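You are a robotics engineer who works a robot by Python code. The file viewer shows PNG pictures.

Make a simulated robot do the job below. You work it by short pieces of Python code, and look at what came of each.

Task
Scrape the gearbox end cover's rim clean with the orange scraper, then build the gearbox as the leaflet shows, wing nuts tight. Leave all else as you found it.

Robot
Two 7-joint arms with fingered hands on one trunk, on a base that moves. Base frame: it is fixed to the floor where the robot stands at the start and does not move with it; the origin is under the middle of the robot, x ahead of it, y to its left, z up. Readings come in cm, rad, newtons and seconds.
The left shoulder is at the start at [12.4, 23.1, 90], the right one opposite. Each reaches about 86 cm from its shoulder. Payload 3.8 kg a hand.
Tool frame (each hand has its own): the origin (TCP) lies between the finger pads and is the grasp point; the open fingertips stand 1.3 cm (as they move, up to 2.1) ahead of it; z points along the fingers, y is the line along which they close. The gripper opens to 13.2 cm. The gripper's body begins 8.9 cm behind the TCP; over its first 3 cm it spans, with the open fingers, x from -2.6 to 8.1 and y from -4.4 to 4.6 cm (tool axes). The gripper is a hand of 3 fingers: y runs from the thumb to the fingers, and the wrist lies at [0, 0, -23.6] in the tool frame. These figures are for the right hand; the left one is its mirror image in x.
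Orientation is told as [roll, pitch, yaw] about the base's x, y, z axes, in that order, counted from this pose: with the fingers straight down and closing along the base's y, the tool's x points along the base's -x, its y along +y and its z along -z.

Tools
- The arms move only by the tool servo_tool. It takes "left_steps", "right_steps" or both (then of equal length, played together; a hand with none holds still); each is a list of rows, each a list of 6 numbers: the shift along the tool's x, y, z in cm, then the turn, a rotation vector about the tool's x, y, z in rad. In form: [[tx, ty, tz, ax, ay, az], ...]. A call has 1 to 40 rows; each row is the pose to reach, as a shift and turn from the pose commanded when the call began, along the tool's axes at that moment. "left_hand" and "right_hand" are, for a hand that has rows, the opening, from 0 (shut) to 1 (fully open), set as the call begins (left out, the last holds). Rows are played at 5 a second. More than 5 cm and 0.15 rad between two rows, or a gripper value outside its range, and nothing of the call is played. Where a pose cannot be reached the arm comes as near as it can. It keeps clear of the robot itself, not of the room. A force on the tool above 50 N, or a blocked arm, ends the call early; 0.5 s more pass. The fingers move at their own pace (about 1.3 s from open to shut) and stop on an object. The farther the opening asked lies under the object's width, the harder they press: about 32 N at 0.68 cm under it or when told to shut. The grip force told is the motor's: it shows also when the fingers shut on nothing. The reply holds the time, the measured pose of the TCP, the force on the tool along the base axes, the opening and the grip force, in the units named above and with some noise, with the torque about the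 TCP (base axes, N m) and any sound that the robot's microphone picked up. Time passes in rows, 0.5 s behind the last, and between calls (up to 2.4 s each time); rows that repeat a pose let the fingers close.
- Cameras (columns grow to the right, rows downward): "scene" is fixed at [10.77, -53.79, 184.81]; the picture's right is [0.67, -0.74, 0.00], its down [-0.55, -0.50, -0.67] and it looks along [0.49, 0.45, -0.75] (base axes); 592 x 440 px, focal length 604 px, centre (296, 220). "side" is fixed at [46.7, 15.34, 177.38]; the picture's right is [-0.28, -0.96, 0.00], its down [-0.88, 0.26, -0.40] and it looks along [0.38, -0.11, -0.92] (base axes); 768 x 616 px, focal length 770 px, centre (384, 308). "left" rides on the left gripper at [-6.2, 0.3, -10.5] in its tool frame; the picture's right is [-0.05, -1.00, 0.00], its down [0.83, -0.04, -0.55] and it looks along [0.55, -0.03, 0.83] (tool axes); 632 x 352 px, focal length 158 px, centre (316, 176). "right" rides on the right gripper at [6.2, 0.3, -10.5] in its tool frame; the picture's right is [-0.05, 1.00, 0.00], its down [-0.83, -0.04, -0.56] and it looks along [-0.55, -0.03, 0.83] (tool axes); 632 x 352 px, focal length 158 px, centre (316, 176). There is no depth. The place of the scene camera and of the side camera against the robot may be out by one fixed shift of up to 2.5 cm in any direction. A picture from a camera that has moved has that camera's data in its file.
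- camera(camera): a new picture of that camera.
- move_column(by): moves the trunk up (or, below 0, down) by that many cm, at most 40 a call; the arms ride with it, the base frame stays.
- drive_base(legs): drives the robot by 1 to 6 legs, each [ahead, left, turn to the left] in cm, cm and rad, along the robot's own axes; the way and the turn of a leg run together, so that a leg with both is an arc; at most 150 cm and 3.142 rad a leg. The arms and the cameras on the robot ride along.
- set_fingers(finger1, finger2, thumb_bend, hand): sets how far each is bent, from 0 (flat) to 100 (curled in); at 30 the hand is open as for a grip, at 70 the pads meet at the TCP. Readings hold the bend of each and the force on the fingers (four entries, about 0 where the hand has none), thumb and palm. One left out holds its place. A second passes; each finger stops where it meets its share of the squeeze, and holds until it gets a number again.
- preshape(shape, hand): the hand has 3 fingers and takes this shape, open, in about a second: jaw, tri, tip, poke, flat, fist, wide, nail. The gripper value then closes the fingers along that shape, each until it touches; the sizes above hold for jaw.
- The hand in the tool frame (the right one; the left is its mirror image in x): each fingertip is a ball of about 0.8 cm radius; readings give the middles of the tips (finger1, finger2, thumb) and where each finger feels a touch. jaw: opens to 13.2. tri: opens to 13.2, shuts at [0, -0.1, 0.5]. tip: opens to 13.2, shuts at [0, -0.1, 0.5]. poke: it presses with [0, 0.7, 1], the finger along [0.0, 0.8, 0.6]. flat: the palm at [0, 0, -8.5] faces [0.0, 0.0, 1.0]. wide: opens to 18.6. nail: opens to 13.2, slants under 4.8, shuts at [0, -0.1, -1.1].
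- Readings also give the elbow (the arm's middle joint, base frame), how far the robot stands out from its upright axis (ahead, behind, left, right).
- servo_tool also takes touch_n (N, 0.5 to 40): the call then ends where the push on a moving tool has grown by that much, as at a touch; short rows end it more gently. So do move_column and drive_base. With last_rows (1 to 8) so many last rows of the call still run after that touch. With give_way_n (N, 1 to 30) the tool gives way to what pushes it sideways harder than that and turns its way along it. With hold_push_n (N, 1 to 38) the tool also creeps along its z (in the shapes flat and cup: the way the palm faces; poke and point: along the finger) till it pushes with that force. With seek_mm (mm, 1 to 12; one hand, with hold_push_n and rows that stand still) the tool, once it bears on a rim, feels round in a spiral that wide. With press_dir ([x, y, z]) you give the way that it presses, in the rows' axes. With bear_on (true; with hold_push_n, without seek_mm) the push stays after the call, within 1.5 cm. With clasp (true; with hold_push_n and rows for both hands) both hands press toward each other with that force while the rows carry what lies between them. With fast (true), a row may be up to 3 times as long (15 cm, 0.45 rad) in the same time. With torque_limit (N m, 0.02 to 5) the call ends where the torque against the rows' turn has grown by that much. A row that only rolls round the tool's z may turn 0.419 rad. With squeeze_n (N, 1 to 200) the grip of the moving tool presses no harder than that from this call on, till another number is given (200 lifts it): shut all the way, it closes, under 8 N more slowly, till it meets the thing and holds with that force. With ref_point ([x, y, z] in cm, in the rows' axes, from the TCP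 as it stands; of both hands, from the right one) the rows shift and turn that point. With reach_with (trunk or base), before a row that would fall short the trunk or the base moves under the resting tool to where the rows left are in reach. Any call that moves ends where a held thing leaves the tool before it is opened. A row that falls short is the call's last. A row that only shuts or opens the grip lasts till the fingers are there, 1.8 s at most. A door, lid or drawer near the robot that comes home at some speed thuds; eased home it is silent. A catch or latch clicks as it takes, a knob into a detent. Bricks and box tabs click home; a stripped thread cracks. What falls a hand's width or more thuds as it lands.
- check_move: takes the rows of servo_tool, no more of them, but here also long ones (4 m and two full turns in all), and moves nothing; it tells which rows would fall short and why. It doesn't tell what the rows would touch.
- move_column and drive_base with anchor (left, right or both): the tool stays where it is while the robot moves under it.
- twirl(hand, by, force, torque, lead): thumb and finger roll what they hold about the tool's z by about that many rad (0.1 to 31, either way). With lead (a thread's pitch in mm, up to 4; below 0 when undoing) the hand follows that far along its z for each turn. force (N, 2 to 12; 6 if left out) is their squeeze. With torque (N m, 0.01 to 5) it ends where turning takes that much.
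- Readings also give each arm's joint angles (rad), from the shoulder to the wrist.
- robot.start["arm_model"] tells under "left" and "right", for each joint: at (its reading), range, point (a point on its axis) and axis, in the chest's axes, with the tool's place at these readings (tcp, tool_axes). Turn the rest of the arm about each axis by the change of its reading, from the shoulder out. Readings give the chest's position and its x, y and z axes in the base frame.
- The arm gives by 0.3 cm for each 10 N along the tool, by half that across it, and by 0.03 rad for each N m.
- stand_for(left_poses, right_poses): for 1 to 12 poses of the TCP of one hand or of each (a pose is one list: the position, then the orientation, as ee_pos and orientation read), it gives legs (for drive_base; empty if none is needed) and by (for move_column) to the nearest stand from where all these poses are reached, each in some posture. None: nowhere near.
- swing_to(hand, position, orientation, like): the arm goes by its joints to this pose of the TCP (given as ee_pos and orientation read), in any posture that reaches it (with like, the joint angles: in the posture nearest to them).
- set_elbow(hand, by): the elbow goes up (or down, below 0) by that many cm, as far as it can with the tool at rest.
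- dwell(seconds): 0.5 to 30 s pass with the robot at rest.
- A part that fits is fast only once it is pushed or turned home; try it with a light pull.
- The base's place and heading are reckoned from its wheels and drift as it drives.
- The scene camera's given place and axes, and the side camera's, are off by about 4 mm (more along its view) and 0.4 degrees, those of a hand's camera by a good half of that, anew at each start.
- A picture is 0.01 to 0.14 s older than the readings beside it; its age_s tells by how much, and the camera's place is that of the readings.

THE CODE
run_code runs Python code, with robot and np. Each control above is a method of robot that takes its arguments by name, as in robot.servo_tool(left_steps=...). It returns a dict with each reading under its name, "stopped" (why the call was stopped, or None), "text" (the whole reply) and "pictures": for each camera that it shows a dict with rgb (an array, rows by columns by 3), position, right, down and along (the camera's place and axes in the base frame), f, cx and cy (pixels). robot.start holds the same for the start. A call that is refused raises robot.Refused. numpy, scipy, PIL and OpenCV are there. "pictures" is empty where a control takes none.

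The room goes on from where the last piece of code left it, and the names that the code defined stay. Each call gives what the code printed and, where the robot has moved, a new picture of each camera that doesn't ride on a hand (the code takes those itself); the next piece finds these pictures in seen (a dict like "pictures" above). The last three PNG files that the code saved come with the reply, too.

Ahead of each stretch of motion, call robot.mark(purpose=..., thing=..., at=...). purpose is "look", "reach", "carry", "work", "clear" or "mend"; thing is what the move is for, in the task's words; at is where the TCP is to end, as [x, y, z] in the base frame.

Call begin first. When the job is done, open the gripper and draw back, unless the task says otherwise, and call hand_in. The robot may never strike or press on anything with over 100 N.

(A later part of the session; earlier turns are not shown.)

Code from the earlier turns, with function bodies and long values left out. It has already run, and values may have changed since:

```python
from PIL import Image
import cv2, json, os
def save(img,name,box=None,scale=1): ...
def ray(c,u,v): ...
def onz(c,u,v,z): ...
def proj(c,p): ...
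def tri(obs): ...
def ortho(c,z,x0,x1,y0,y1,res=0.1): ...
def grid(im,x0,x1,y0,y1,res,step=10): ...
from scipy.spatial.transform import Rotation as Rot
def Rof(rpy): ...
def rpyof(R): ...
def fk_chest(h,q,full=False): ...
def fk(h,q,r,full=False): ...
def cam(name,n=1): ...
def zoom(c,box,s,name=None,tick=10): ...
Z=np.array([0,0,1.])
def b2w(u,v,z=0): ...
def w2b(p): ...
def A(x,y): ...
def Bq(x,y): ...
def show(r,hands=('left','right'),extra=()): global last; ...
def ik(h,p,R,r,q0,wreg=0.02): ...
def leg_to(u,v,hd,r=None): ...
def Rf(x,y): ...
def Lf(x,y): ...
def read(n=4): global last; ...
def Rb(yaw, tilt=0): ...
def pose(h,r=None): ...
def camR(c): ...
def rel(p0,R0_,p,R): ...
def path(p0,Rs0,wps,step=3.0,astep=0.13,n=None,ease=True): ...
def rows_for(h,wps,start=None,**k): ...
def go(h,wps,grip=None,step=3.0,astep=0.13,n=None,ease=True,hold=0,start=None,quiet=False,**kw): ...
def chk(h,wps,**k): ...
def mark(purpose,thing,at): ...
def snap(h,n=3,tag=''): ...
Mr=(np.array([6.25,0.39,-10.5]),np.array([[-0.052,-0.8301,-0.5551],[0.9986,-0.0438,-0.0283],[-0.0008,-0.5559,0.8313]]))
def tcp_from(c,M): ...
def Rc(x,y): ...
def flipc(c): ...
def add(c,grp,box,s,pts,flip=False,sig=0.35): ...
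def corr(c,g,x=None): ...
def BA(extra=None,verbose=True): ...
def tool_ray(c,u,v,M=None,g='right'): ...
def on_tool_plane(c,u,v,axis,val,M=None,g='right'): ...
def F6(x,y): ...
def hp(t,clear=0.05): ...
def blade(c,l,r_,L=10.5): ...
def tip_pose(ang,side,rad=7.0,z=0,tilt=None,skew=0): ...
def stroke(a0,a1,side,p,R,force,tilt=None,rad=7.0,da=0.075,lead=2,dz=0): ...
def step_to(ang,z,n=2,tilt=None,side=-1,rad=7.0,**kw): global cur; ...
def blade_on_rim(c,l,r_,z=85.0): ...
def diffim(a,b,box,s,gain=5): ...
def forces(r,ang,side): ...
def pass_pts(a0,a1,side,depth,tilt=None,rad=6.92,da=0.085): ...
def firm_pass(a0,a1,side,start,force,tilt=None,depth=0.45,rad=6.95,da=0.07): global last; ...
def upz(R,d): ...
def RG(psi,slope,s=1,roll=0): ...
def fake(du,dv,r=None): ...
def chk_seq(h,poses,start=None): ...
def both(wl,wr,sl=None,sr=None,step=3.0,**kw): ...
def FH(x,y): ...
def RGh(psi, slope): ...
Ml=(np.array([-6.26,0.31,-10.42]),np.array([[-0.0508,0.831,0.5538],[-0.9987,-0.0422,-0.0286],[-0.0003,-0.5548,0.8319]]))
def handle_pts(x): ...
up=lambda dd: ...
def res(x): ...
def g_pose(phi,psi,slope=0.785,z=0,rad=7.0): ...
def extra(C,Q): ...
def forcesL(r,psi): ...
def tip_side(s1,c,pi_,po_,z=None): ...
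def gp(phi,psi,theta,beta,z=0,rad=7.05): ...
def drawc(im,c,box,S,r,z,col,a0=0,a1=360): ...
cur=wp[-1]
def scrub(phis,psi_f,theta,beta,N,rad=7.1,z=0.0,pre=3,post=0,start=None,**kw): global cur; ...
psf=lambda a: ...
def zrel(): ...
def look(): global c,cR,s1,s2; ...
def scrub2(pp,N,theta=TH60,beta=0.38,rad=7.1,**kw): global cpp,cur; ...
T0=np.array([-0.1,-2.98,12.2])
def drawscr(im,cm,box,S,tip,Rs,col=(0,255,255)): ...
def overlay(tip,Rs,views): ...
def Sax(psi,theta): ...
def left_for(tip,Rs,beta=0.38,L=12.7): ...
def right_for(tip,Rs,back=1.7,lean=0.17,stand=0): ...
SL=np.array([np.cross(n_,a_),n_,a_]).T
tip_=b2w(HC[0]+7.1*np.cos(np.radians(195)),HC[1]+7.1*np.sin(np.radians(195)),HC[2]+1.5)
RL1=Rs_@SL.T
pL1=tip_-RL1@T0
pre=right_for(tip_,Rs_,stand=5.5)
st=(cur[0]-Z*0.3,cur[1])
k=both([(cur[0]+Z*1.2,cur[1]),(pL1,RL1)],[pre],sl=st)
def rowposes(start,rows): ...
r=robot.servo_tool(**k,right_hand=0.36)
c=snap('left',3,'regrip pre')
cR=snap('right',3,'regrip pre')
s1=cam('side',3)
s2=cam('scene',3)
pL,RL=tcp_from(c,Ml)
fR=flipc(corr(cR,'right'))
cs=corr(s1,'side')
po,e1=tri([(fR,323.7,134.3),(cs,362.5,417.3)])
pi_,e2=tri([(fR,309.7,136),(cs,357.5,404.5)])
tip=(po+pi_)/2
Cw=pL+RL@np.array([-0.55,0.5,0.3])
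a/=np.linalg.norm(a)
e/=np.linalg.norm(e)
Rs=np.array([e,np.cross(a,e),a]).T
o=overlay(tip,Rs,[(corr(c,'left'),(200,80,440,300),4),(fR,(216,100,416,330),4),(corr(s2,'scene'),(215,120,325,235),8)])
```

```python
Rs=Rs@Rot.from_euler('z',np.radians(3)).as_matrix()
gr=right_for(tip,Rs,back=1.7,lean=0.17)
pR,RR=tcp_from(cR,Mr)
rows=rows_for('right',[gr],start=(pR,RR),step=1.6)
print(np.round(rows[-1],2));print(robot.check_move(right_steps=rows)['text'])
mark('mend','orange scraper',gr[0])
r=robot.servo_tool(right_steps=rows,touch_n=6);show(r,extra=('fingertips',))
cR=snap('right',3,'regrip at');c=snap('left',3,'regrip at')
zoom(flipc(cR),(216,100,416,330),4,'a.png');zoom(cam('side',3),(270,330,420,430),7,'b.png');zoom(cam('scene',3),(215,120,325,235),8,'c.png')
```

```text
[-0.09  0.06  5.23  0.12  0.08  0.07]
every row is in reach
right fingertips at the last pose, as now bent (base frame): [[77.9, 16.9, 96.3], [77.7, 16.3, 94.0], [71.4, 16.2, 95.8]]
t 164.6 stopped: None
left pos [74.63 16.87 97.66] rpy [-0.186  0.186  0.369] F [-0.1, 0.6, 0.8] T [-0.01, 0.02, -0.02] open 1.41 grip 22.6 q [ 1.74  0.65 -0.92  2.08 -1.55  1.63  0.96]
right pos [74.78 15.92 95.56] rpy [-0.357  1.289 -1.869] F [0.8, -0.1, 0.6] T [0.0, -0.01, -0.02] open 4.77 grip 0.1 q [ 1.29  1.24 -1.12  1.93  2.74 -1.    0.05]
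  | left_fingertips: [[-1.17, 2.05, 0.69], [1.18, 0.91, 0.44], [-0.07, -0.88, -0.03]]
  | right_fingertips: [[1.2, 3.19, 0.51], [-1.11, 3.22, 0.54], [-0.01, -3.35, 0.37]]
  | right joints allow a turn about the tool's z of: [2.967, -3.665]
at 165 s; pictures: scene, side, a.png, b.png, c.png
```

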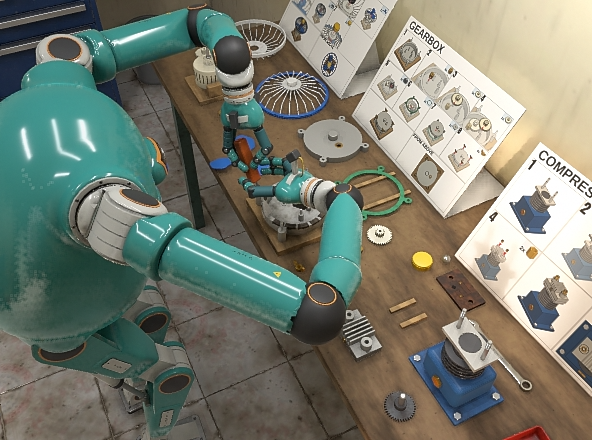

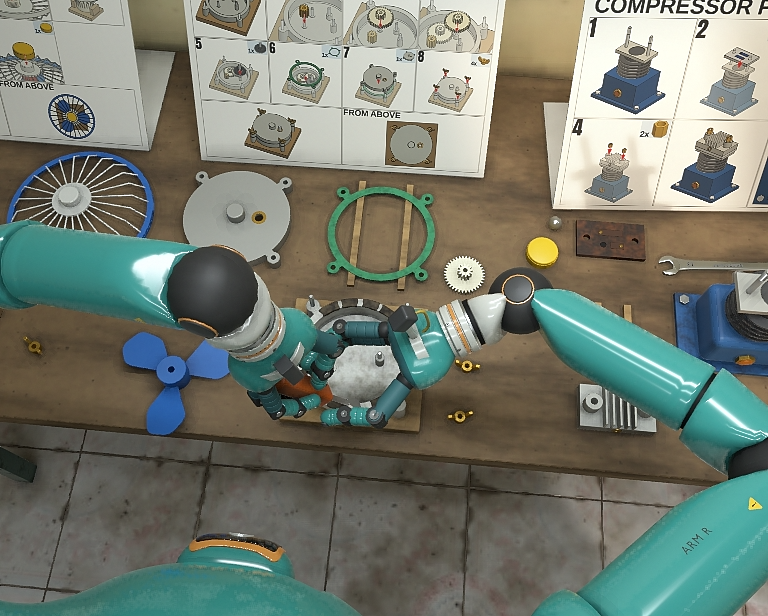

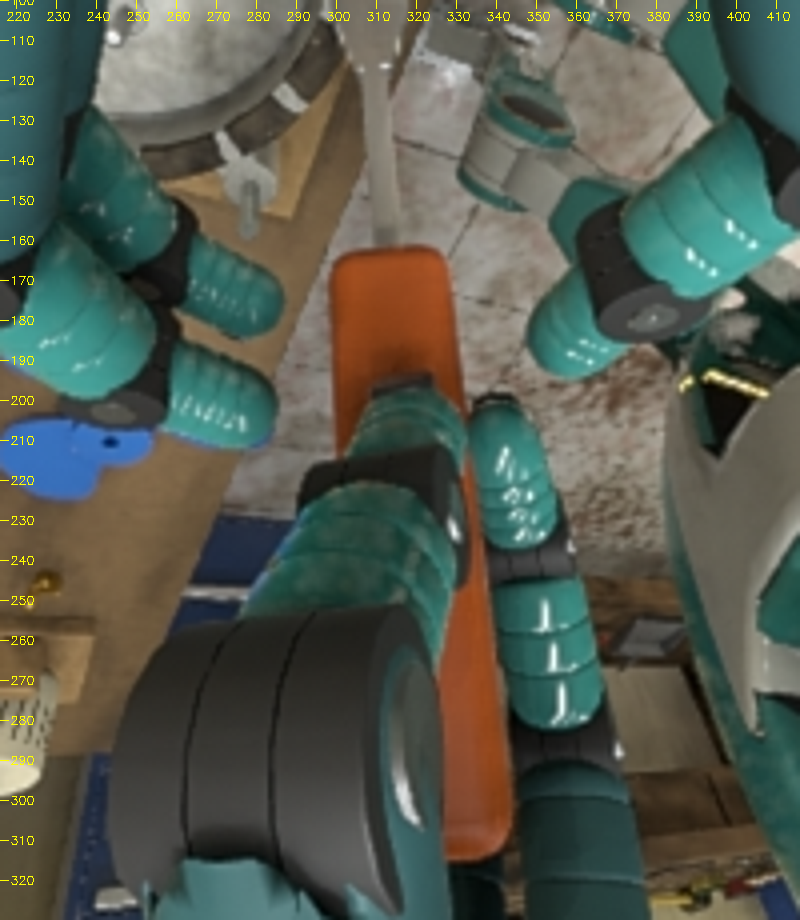

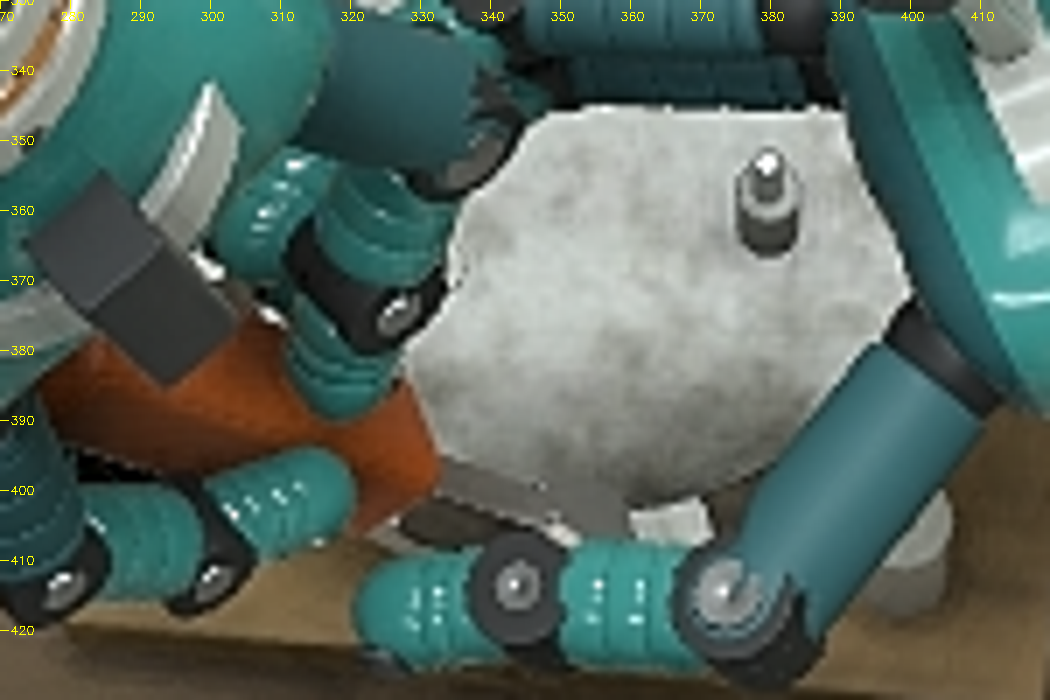

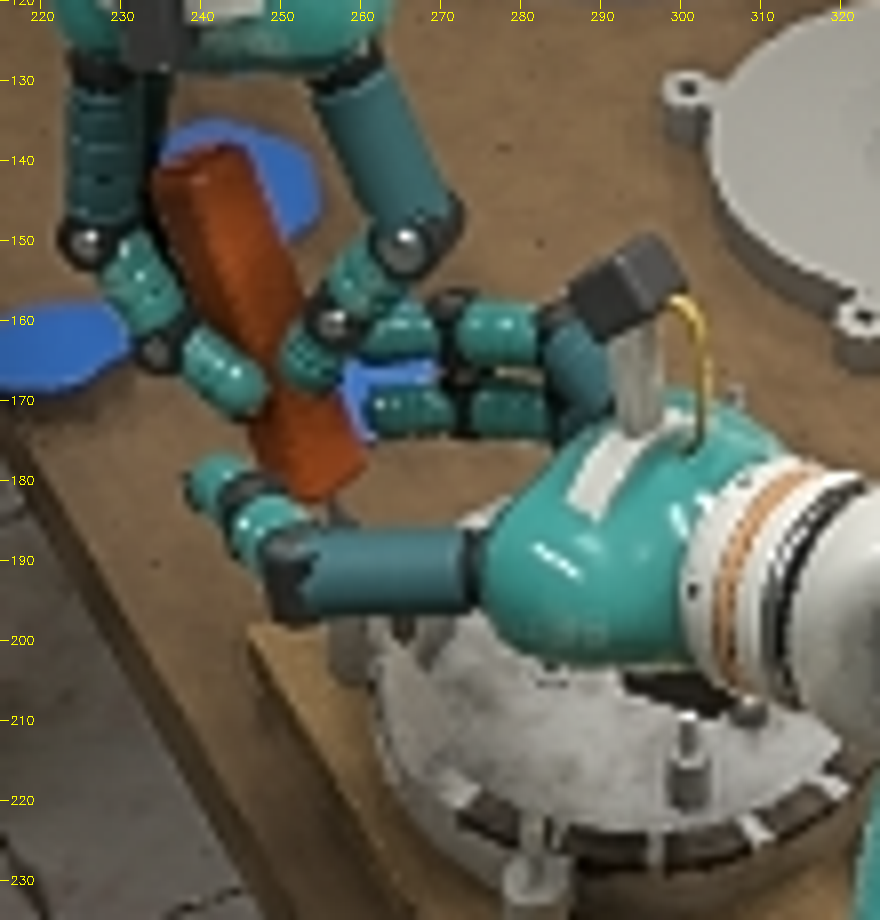

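```python
r=robot.servo_tool(right_steps=[[0]*6]*3,right_hand=0.125);show(r,extra=('fingertips','touch','finger forces'))
cR=snap('right',3,'regrip closed');c=snap('left',3,'regrip closed');s1=cam('side',3);s2=cam('scene',3)
fR=flipc(corr(cR,'right'))
o=overlay(tip,Rs,[(corr(c,'left'),(200,80,440,300),4),(fR,(216,70,416,330),4),(corr(s1,'side'),(270,330,420,430),7)])
for im,n in zip(o,'abc'): Image.fromarray(im).save(n+'.png')
```

```text
t 165.9 stopped: None
left pos [74.61 16.85 97.68] rpy [-0.187  0.188  0.37 ] F [-0.4, -1.5, 0.1] T [-0.02, 0.01, 0.01] open 1.4 grip 21.9 q [ 1.74  0.65 -0.92  2.08 -1.55  1.63  0.96]
right pos [74.79 15.94 95.56] rpy [-0.356  1.287 -1.869] F [0.4, 2.1, 0.4] T [-0.01, -0.02, -0.07] open 2.46 grip 32.0 q [ 1.29  1.24 -1.12  1.93  2.74 -1.    0.05]
  | left_finger forces: [14.7, 10.7, 0.0, 0.1, 17.9, 0.1]
  | left_fingertips: [[-1.17, 2.05, 0.69], [1.15, 0.79, 0.4], [-0.07, -0.88, -0.03]]
  | left_touch: [[-0.95, 1.69, 0.7], [0.56, 0.76, 0.43], [-0.18, -0.33, 0.03]]
  | right_finger forces: [14.0, 13.8, 0.0, 0.1, 26.8, 0.0]
  | right_fingertips: [[1.21, 1.97, 0.5], [-1.14, 1.88, 0.39], [-0.03, -1.72, 0.16]]
  | right_touch: [[1.14, 1.37, 0.43], [-1.16, 1.45, 0.4], [-0.01, -1.11, 0.19]]
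  | right joints allow a turn about the tool's z of: [2.967, -3.665]
at 166 s; pictures: scene, side, a.png, b.png, c.png
```

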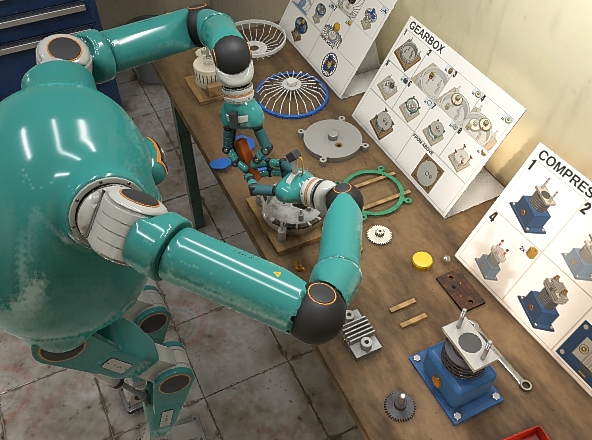

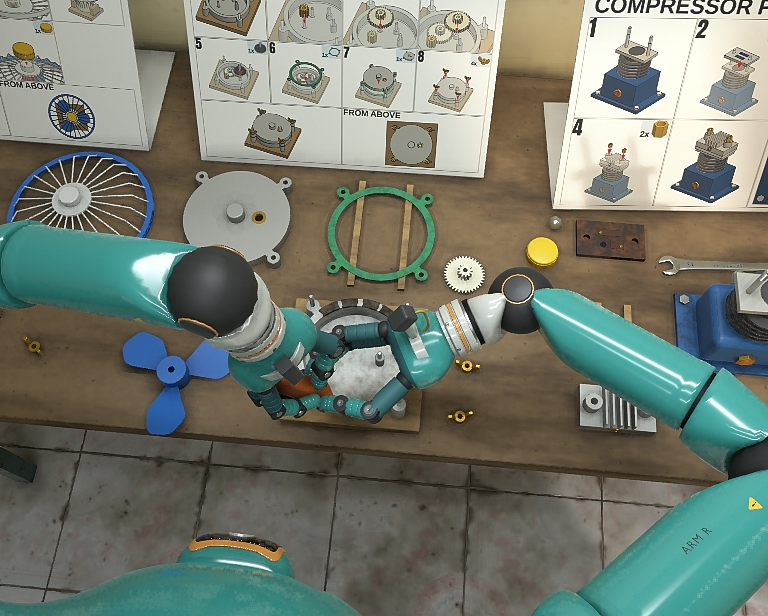

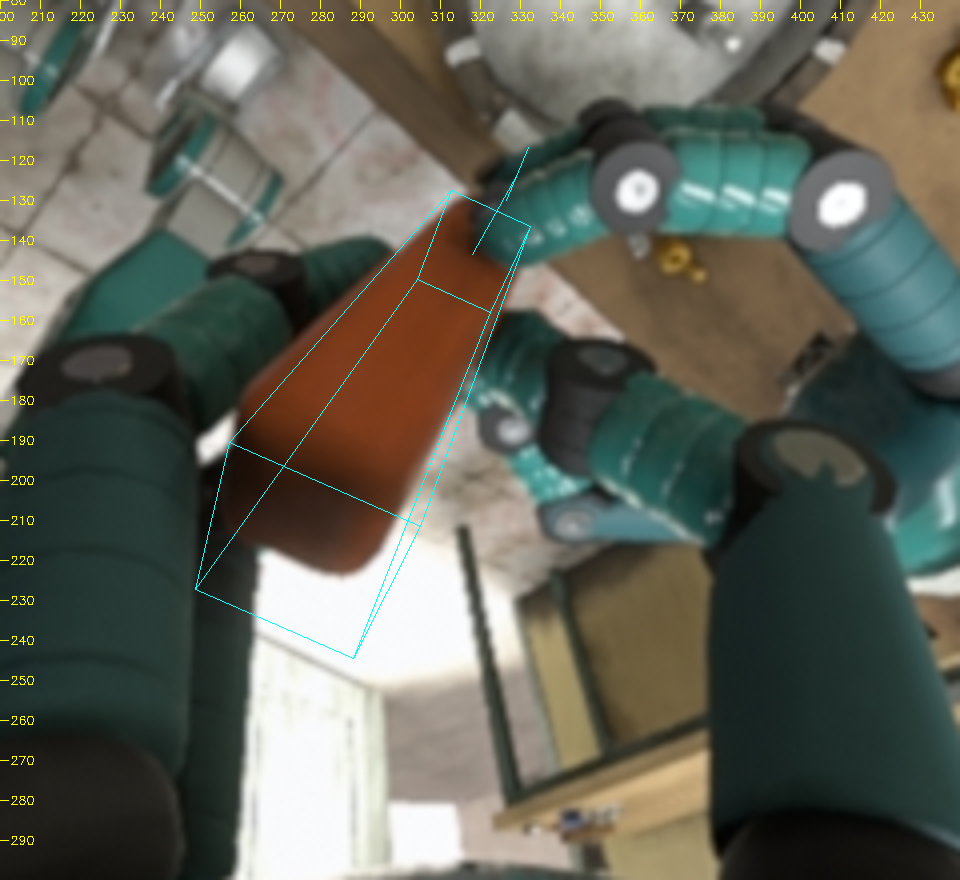

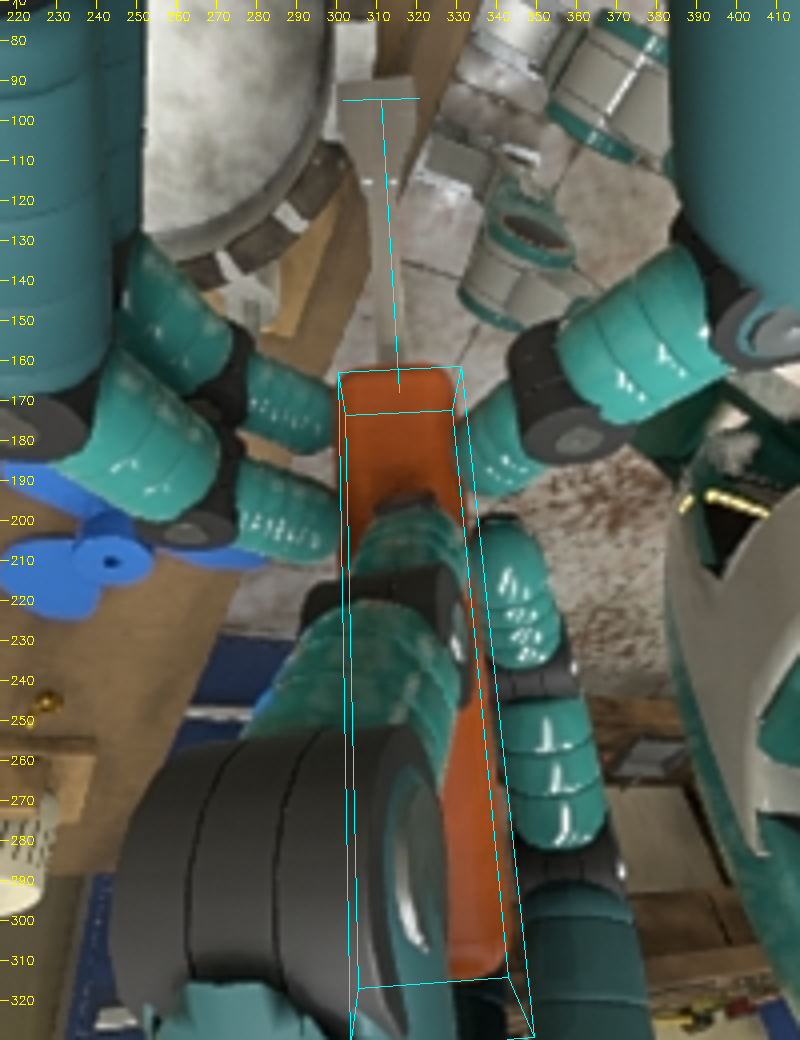

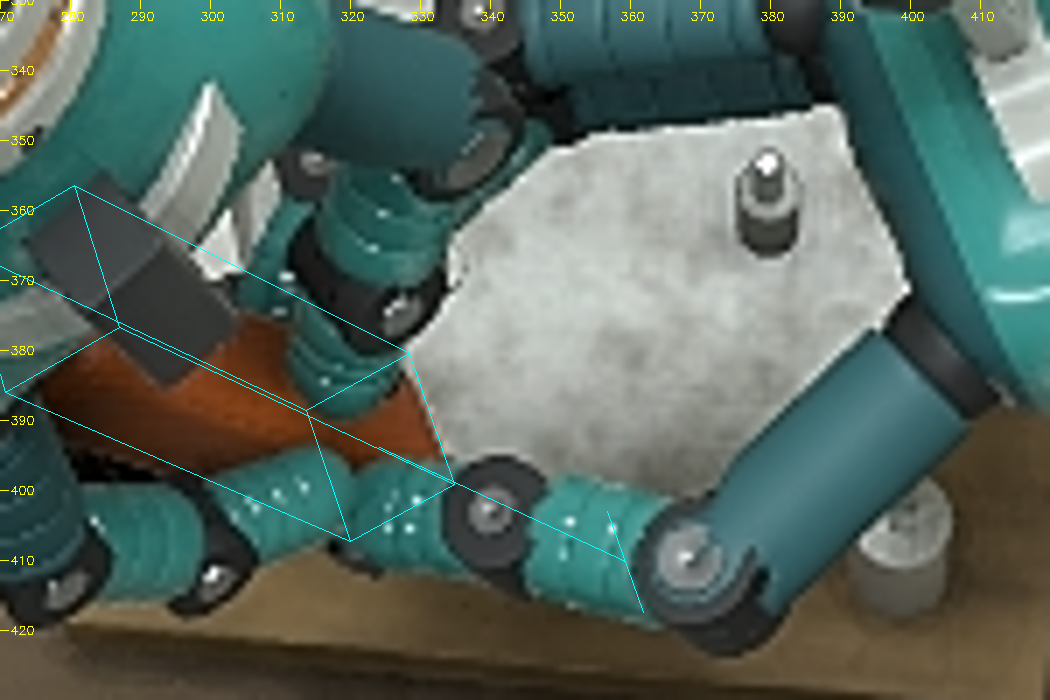

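```python
G=tip-Rs[:,2]*11.3
o_,d_=ray(fR,310.0,89.6)
ts=np.linspace(10,30,2001);P_=o_+ts[:,None]*d_;er=np.abs(np.linalg.norm(P_-G,axis=1)-11.3)+0.05*np.linalg.norm(P_-tip,axis=1);tip2=P_[er.argmin()]
print(Rs.T@(tip2-tip))
a=(tip2-G)/np.linalg.norm(tip2-G);pR,RR=tcp_from(cR,Mr);e=-RR[:,1];e=e-a*(e@a);e/=np.linalg.norm(e);Rs2=np.array([e,np.cross(a,e),a]).T
print(Rot.from_matrix(Rs.T@Rs2).as_rotvec())
tip,Rs=tip2,Rs2
pL,RL=tcp_from(c,Ml);g2=left_for(tip,Rs,beta=0.38,L=12.6)
rows=rows_for('left',[g2],start=(pL,RL));rows=[[0]*6]+rows;print(np.round(rows,2))
print(robot.check_move(left_steps=rows)['text'])
```

```text
[-0.13 -0.64 -0.02]
[ 0.06 -0.01  0.  ]
[[ 0.    0.    0.    0.    0.    0.  ]
 [-0.05  0.03 -0.03 -0.01 -0.01  0.04]
 [-0.16  0.09 -0.1  -0.04 -0.02  0.11]
 [-0.3   0.17 -0.19 -0.08 -0.03  0.22]
 [-0.41  0.24 -0.26 -0.1  -0.04  0.29]
 [-0.46  0.26 -0.3  -0.12 -0.05  0.33]]
every row is in reach
left fingertips at the last pose, as now bent (base frame): [[76.1, 19.5, 96.7], [73.8, 18.1, 97.3], [75.1, 16.5, 97.8]]
at 166 s; pictures: scene, side
```

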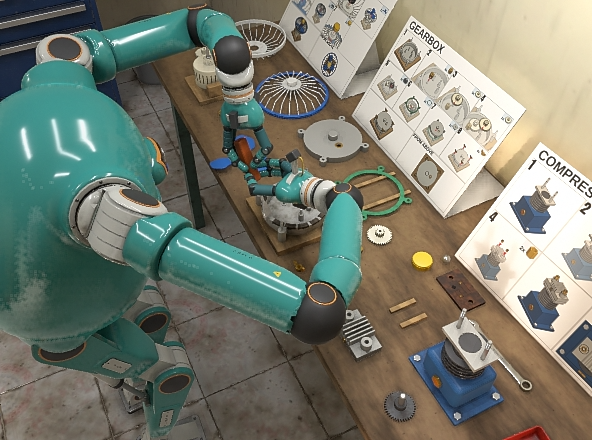

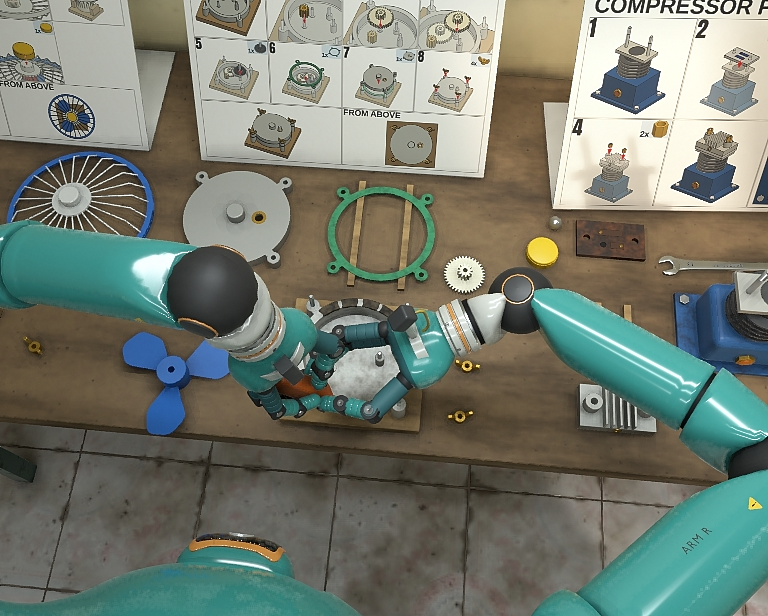

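```python
mark('mend','orange scraper',g2[0])
r=robot.servo_tool(left_steps=rows,left_hand=0.31);show(r,extra=('fingertips','touch','finger forces','bend'))
cR=snap('right',3,'regrip open');c=snap('left',3,'regrip open');s1=cam('side',3);s2=cam('scene',3)
fR=flipc(corr(cR,'right'))
o=overlay(tip,Rs,[(corr(c,'left'),(200,80,440,300),4),(fR,(216,70,416,330),4),(corr(s2,'scene'),(215,120,325,235),8)])
pL,RL=tcp_from(c,Ml)
for q in r['left_fingertips']:
    w=pL+RL@np.array(q);print('tip in scraper frame',Rs.T@(w-tip));u=proj(fR,w);cv2.circle(o[1],(int((u[0]-216)*4),int((u[1]-70)*4)),4,(255,0,0),-1)
for im,n in zip(o,'abc'): Image.fromarray(im).save(n+'.png')
```

```text
t 168.4 stopped: None
left pos [75.02 17.33 97.89] rpy [-0.106  0.086  0.051] F [0.9, 0.4, 0.2] T [-0.04, 0.04, -0.01] open 4.07 grip 0.1 q [ 1.8   0.6  -0.96  1.99 -1.49  1.73  0.63]
right pos [74.78 15.91 95.56] rpy [-0.356  1.287 -1.869] F [-0.1, 0.6, 0.7] T [-0.02, 0.01, -0.04] open 2.46 grip 31.8 q [ 1.29  1.24 -1.12  1.93  2.74 -1.    0.05]
  | left_bend: [57.0, 58.0, 58.0]
  | left_finger forces: [0.0, 0.0, 0.1, 0.1, 0.0, 0.0]
  | left_fingertips: [[-1.18, 2.91, 0.62], [1.22, 2.76, 0.47], [-0.08, -2.89, 0.37]]
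  | right_bend: [64.0, 64.0, 63.0]
  | right_finger forces: [13.6, 13.8, 0.1, 0.0, 27.5, 0.0]
  | right_fingertips: [[1.21, 1.97, 0.5], [-1.14, 1.88, 0.39], [-0.03, -1.72, 0.16]]
  | right_touch: [[1.13, 1.44, 0.37], [-1.22, 1.4, 0.37], [-0.04, -1.05, 0.23]]
  | left joints allow a turn about the tool's z of: [3.491, -2.443]
tip in scraper frame [ -1.38   2.46 -13.24]
tip in scraper frame [  1.03   2.27 -13.31]
tip in scraper frame [ -0.28  -3.01 -11.28]
at 168 s; pictures: scene, side, a.png, b.png, c.png
```

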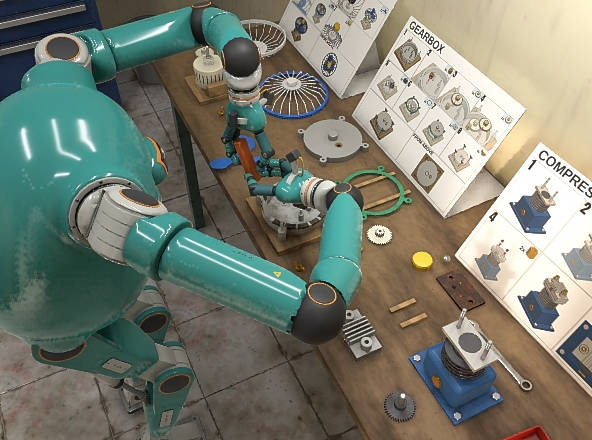

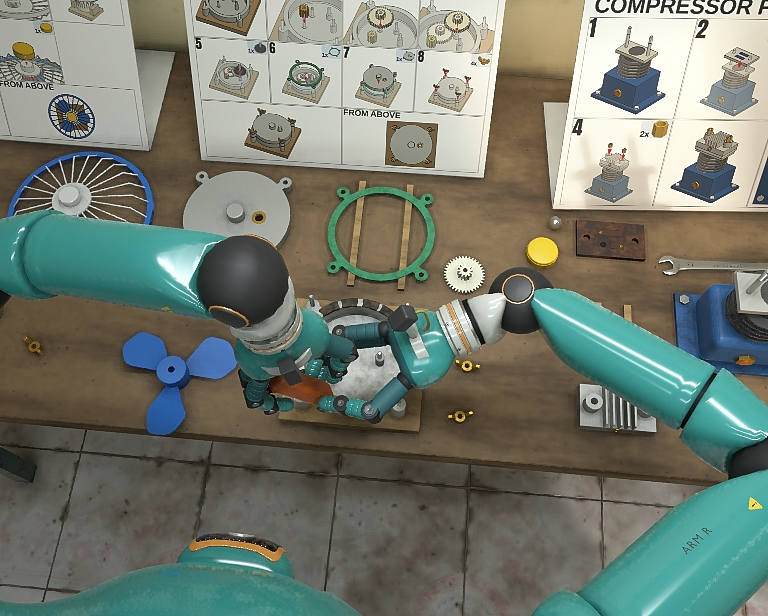

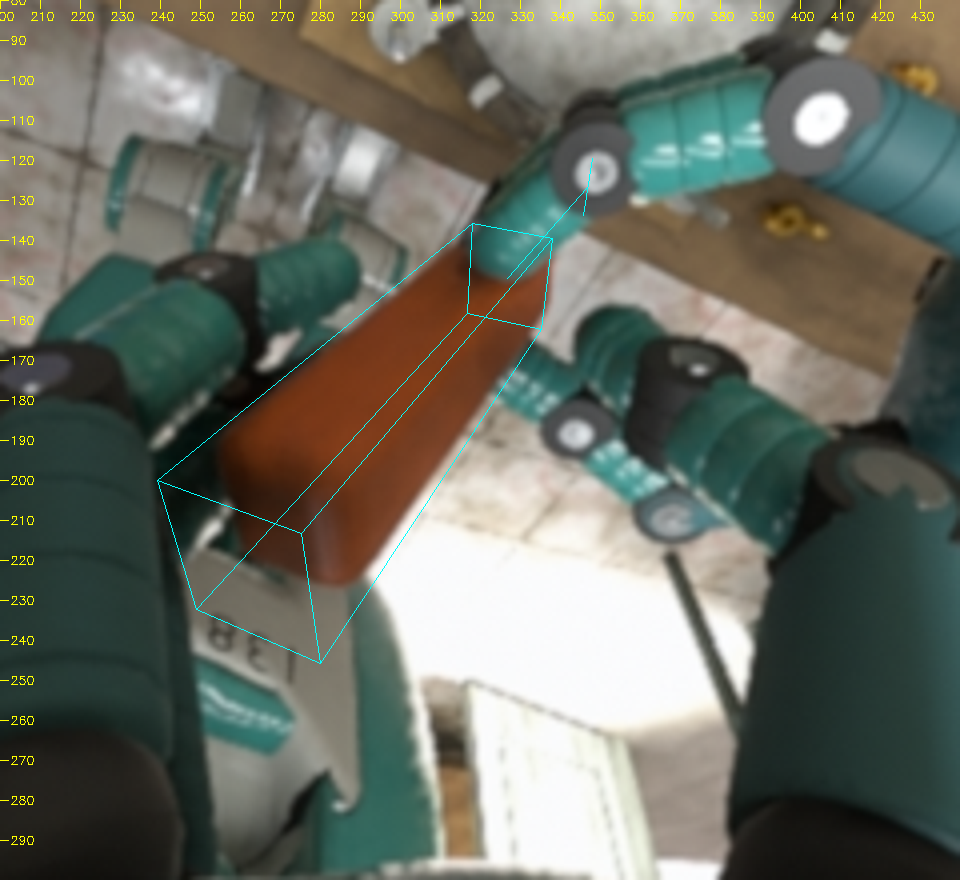

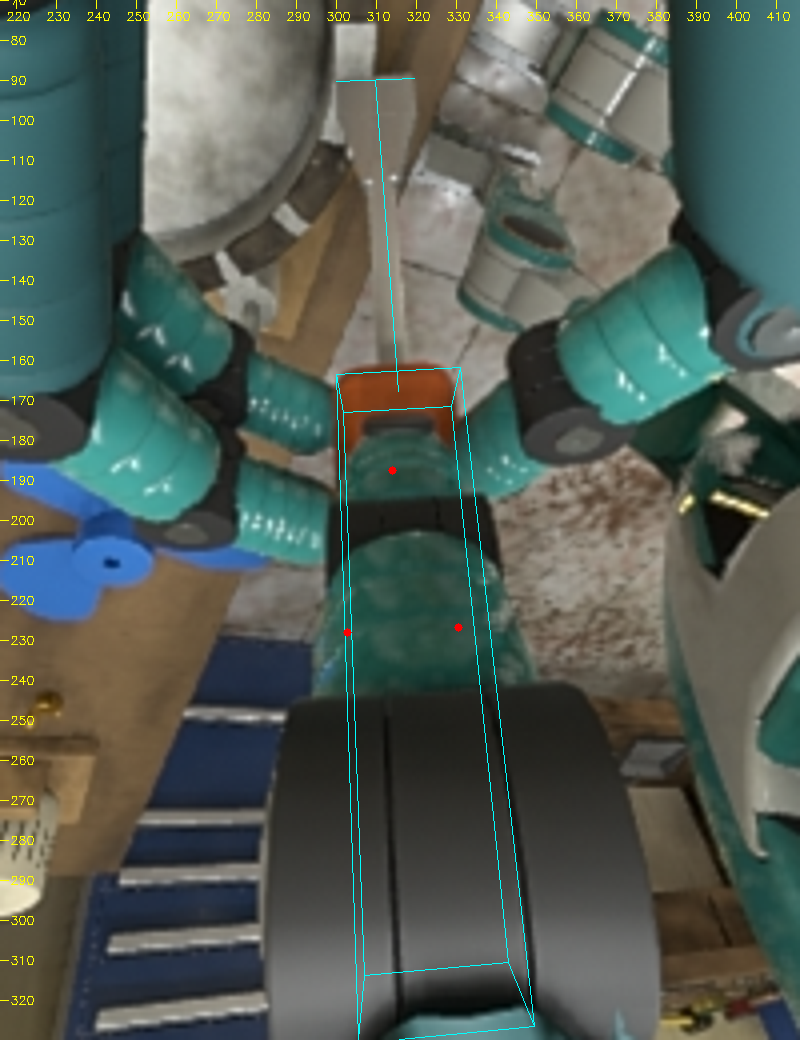

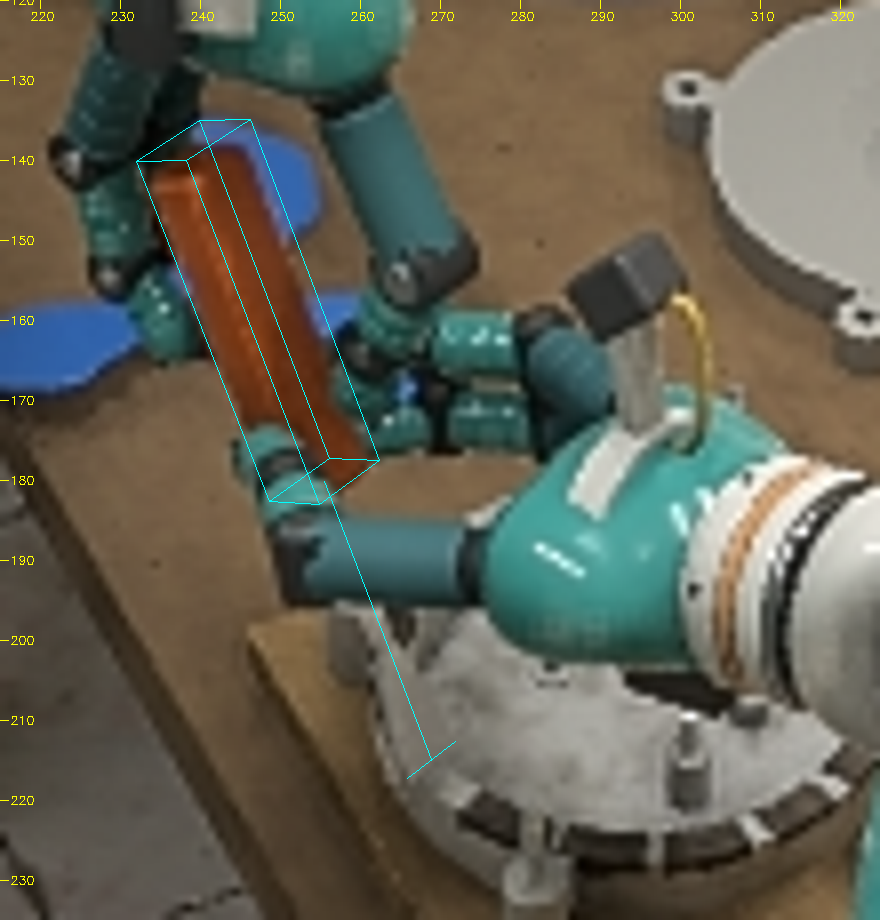

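```python
r=robot.set_fingers(finger1=65,finger2=65,thumb_bend=71,hand='left');show(r,extra=('fingertips','touch','finger forces','bend'))
c=snap('left',3,'regrip shut');cR=snap('right',3,'regrip shut');fR=flipc(corr(cR,'right'))
o=overlay(tip,Rs,[(corr(c,'left'),(200,80,440,300),4),(fR,(216,70,416,330),4)])
for im,n in zip(o,'abc'): Image.fromarray(im).save(n+'.png')
```

```text
t 169.7 stopped: None
left pos [75.22 17.23 97.99] rpy [-0.115  0.084  0.048] F [1.6, -4.7, 1.1] T [-0.18, -0.02, -0.1] open 1.55 grip 24.8 q [ 1.8   0.6  -0.96  1.99 -1.49  1.72  0.62]
right pos [74.62 15.96 95.48] rpy [-0.36   1.29  -1.867] F [-1.5, 4.8, 0.1] T [0.03, -0.01, 0.14] open 2.43 grip 32.5 q [ 1.29  1.24 -1.12  1.93  2.74 -1.    0.05]
  | left_bend: [64.0, 60.0, 70.0]
  | left_finger forces: [9.6, 14.8, 0.1, 0.1, 25.3, 0.0]
  | left_fingertips: [[-1.12, 1.71, 0.62], [1.16, 2.24, 0.84], [-0.05, -1.0, 0.48]]
  | left_touch: [[-0.96, 1.95, 0.81], [1.06, 1.8, 0.57], [0.03, -0.42, 0.72]]
  | right_bend: [64.0, 64.0, 63.0]
  | right_finger forces: [14.0, 13.5, 0.0, 0.0, 28.0, 0.0]
  | right_fingertips: [[1.21, 1.97, 0.5], [-1.26, 1.88, 0.53], [-0.03, -1.72, 0.16]]
  | right_touch: [[1.09, 1.51, 0.42], [-1.18, 1.37, 0.4], [-0.01, -1.17, 0.3]]
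at 170 s; pictures: scene, side, a.png, b.png
```

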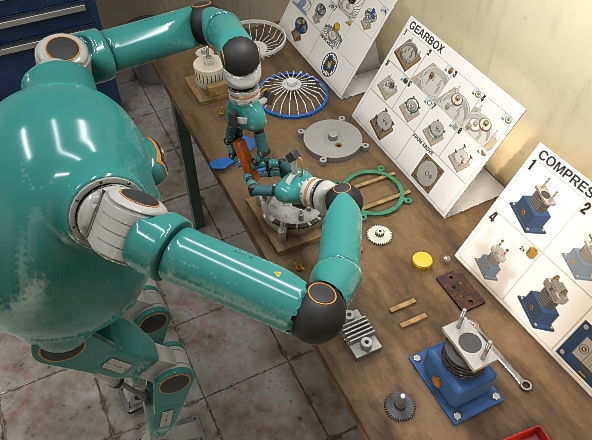

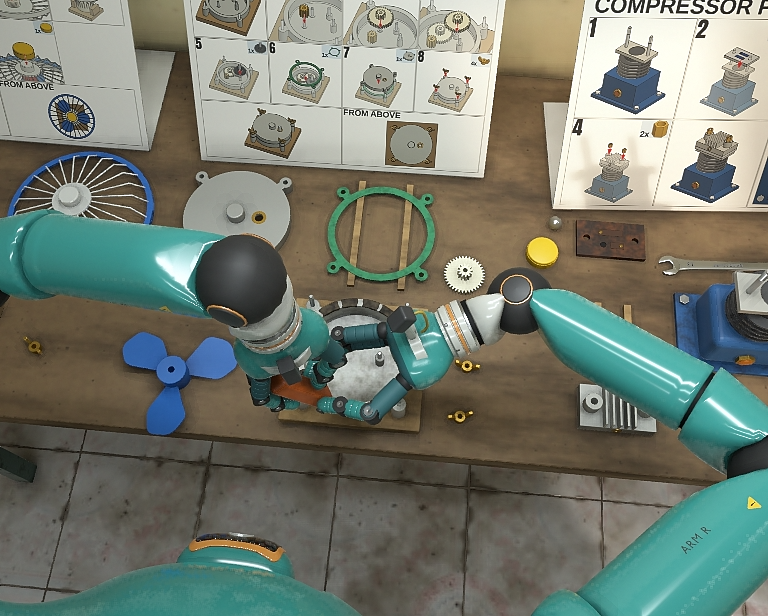

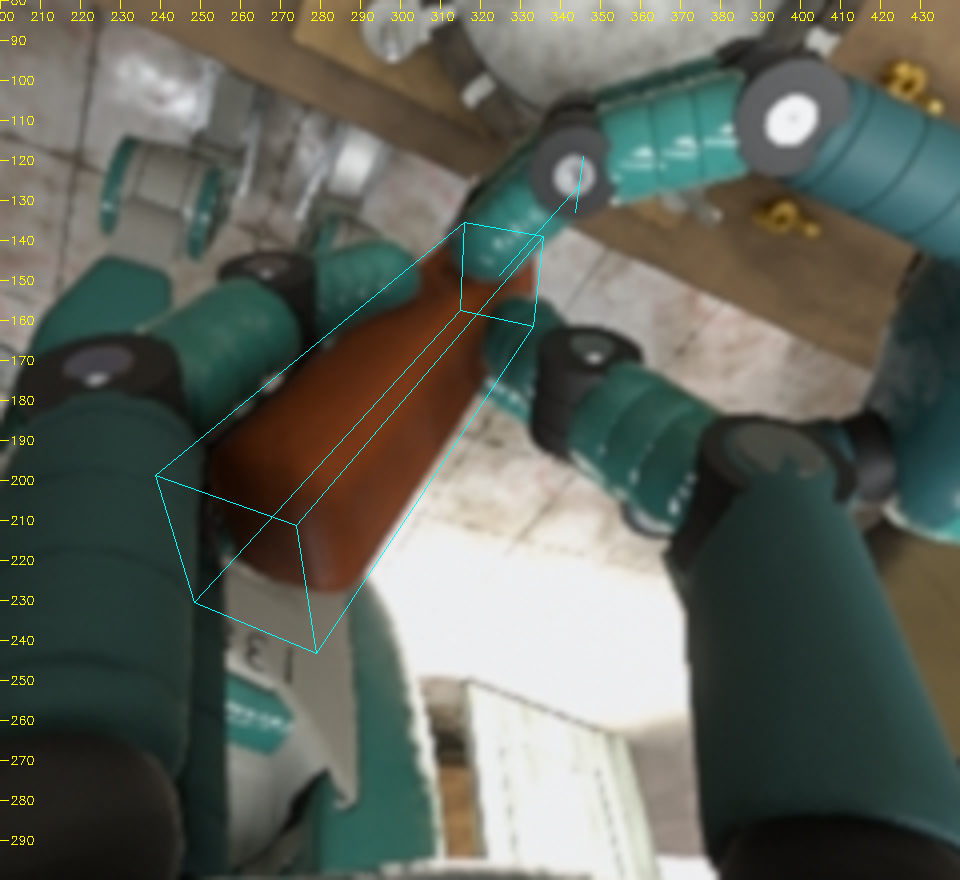

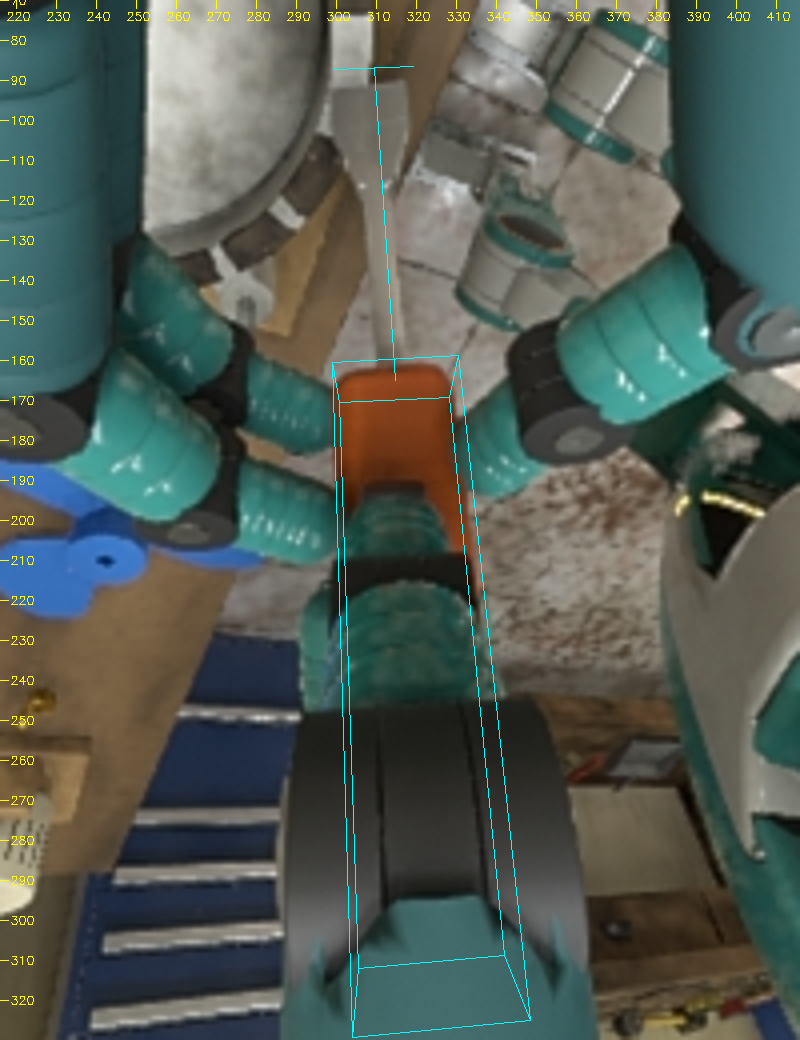

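```python
r=robot.servo_tool(left_steps=[[0.05,0,0,0,0,0],[0.24,0,0,0,0,0]],left_hand=0.25);show(r,('left',),extra=('left_fingertips',))
r=robot.set_fingers(finger1=63,finger2=63,thumb_bend=76,hand='left');show(r,extra=('fingertips','touch','finger forces','bend'))
c=snap('left',3,'regrip shut');cR=snap('right',3,'regrip shut');fR=flipc(corr(cR,'right'))
o=overlay(tip,Rs,[(corr(c,'left'),(200,80,440,300),4),(fR,(216,70,416,330),4)])
for im,n in zip(o,'abc'): Image.fromarray(im).save(n+'.png')
```

```text
t 171.7 stopped: None
left pos [74.78 17.44 97.8 ] rpy [-0.109  0.087  0.05 ] F [-0.7, 0.5, 0.5] T [0.04, -0.03, -0.03] open 3.47 grip 0.0 q [ 1.8   0.6  -0.96  2.   -1.49  1.73  0.64]
  | left_fingertips: [[-1.22, 2.5, 0.45], [1.25, 2.54, 0.5], [0.01, -2.61, 0.33]]
  | left joints allow a turn about the tool's z of: [3.491, -2.443]
t 172.8 stopped: None
left pos [74.84 17.15 97.75] rpy [-0.115  0.087  0.052] F [-0.7, -4.9, 2.0] T [-0.1, 0.01, 0.03] open 2.14 grip 25.2 q [ 1.8   0.6  -0.96  2.   -1.49  1.72  0.64]
right pos [74.81 16.15 95.47] rpy [-0.357  1.289 -1.87 ] F [0.5, 4.7, 0.5] T [-0.01, -0.01, -0.01] open 2.39 grip 32.4 q [ 1.29  1.24 -1.12  1.93  2.74 -0.99  0.05]
  | left_bend: [59.0, 60.0, 69.0]
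  | left_finger forces: [12.9, 11.1, 0.0, 0.0, 27.1, 0.1]
  | left_fingertips: [[-1.24, 2.45, 0.7], [1.22, 2.42, 0.59], [-0.04, -0.94, 0.3]]
  | left_touch: [[-1.28, 1.98, 0.51], [1.14, 1.82, 0.5], [-0.04, -0.43, 0.58]]
  | right_bend: [64.0, 64.0, 63.0]
  | right_finger forces: [14.0, 13.7, 0.0, 0.1, 27.0, 0.0]
  | right_fingertips: [[1.21, 1.97, 0.5], [-1.17, 1.91, 0.41], [-0.03, -1.72, 0.16]]
  | right_touch: [[1.26, 1.48, 0.43], [-1.16, 1.39, 0.32], [0.01, -1.07, 0.2]]
at 173 s; pictures: scene, side, a.png, b.png
```

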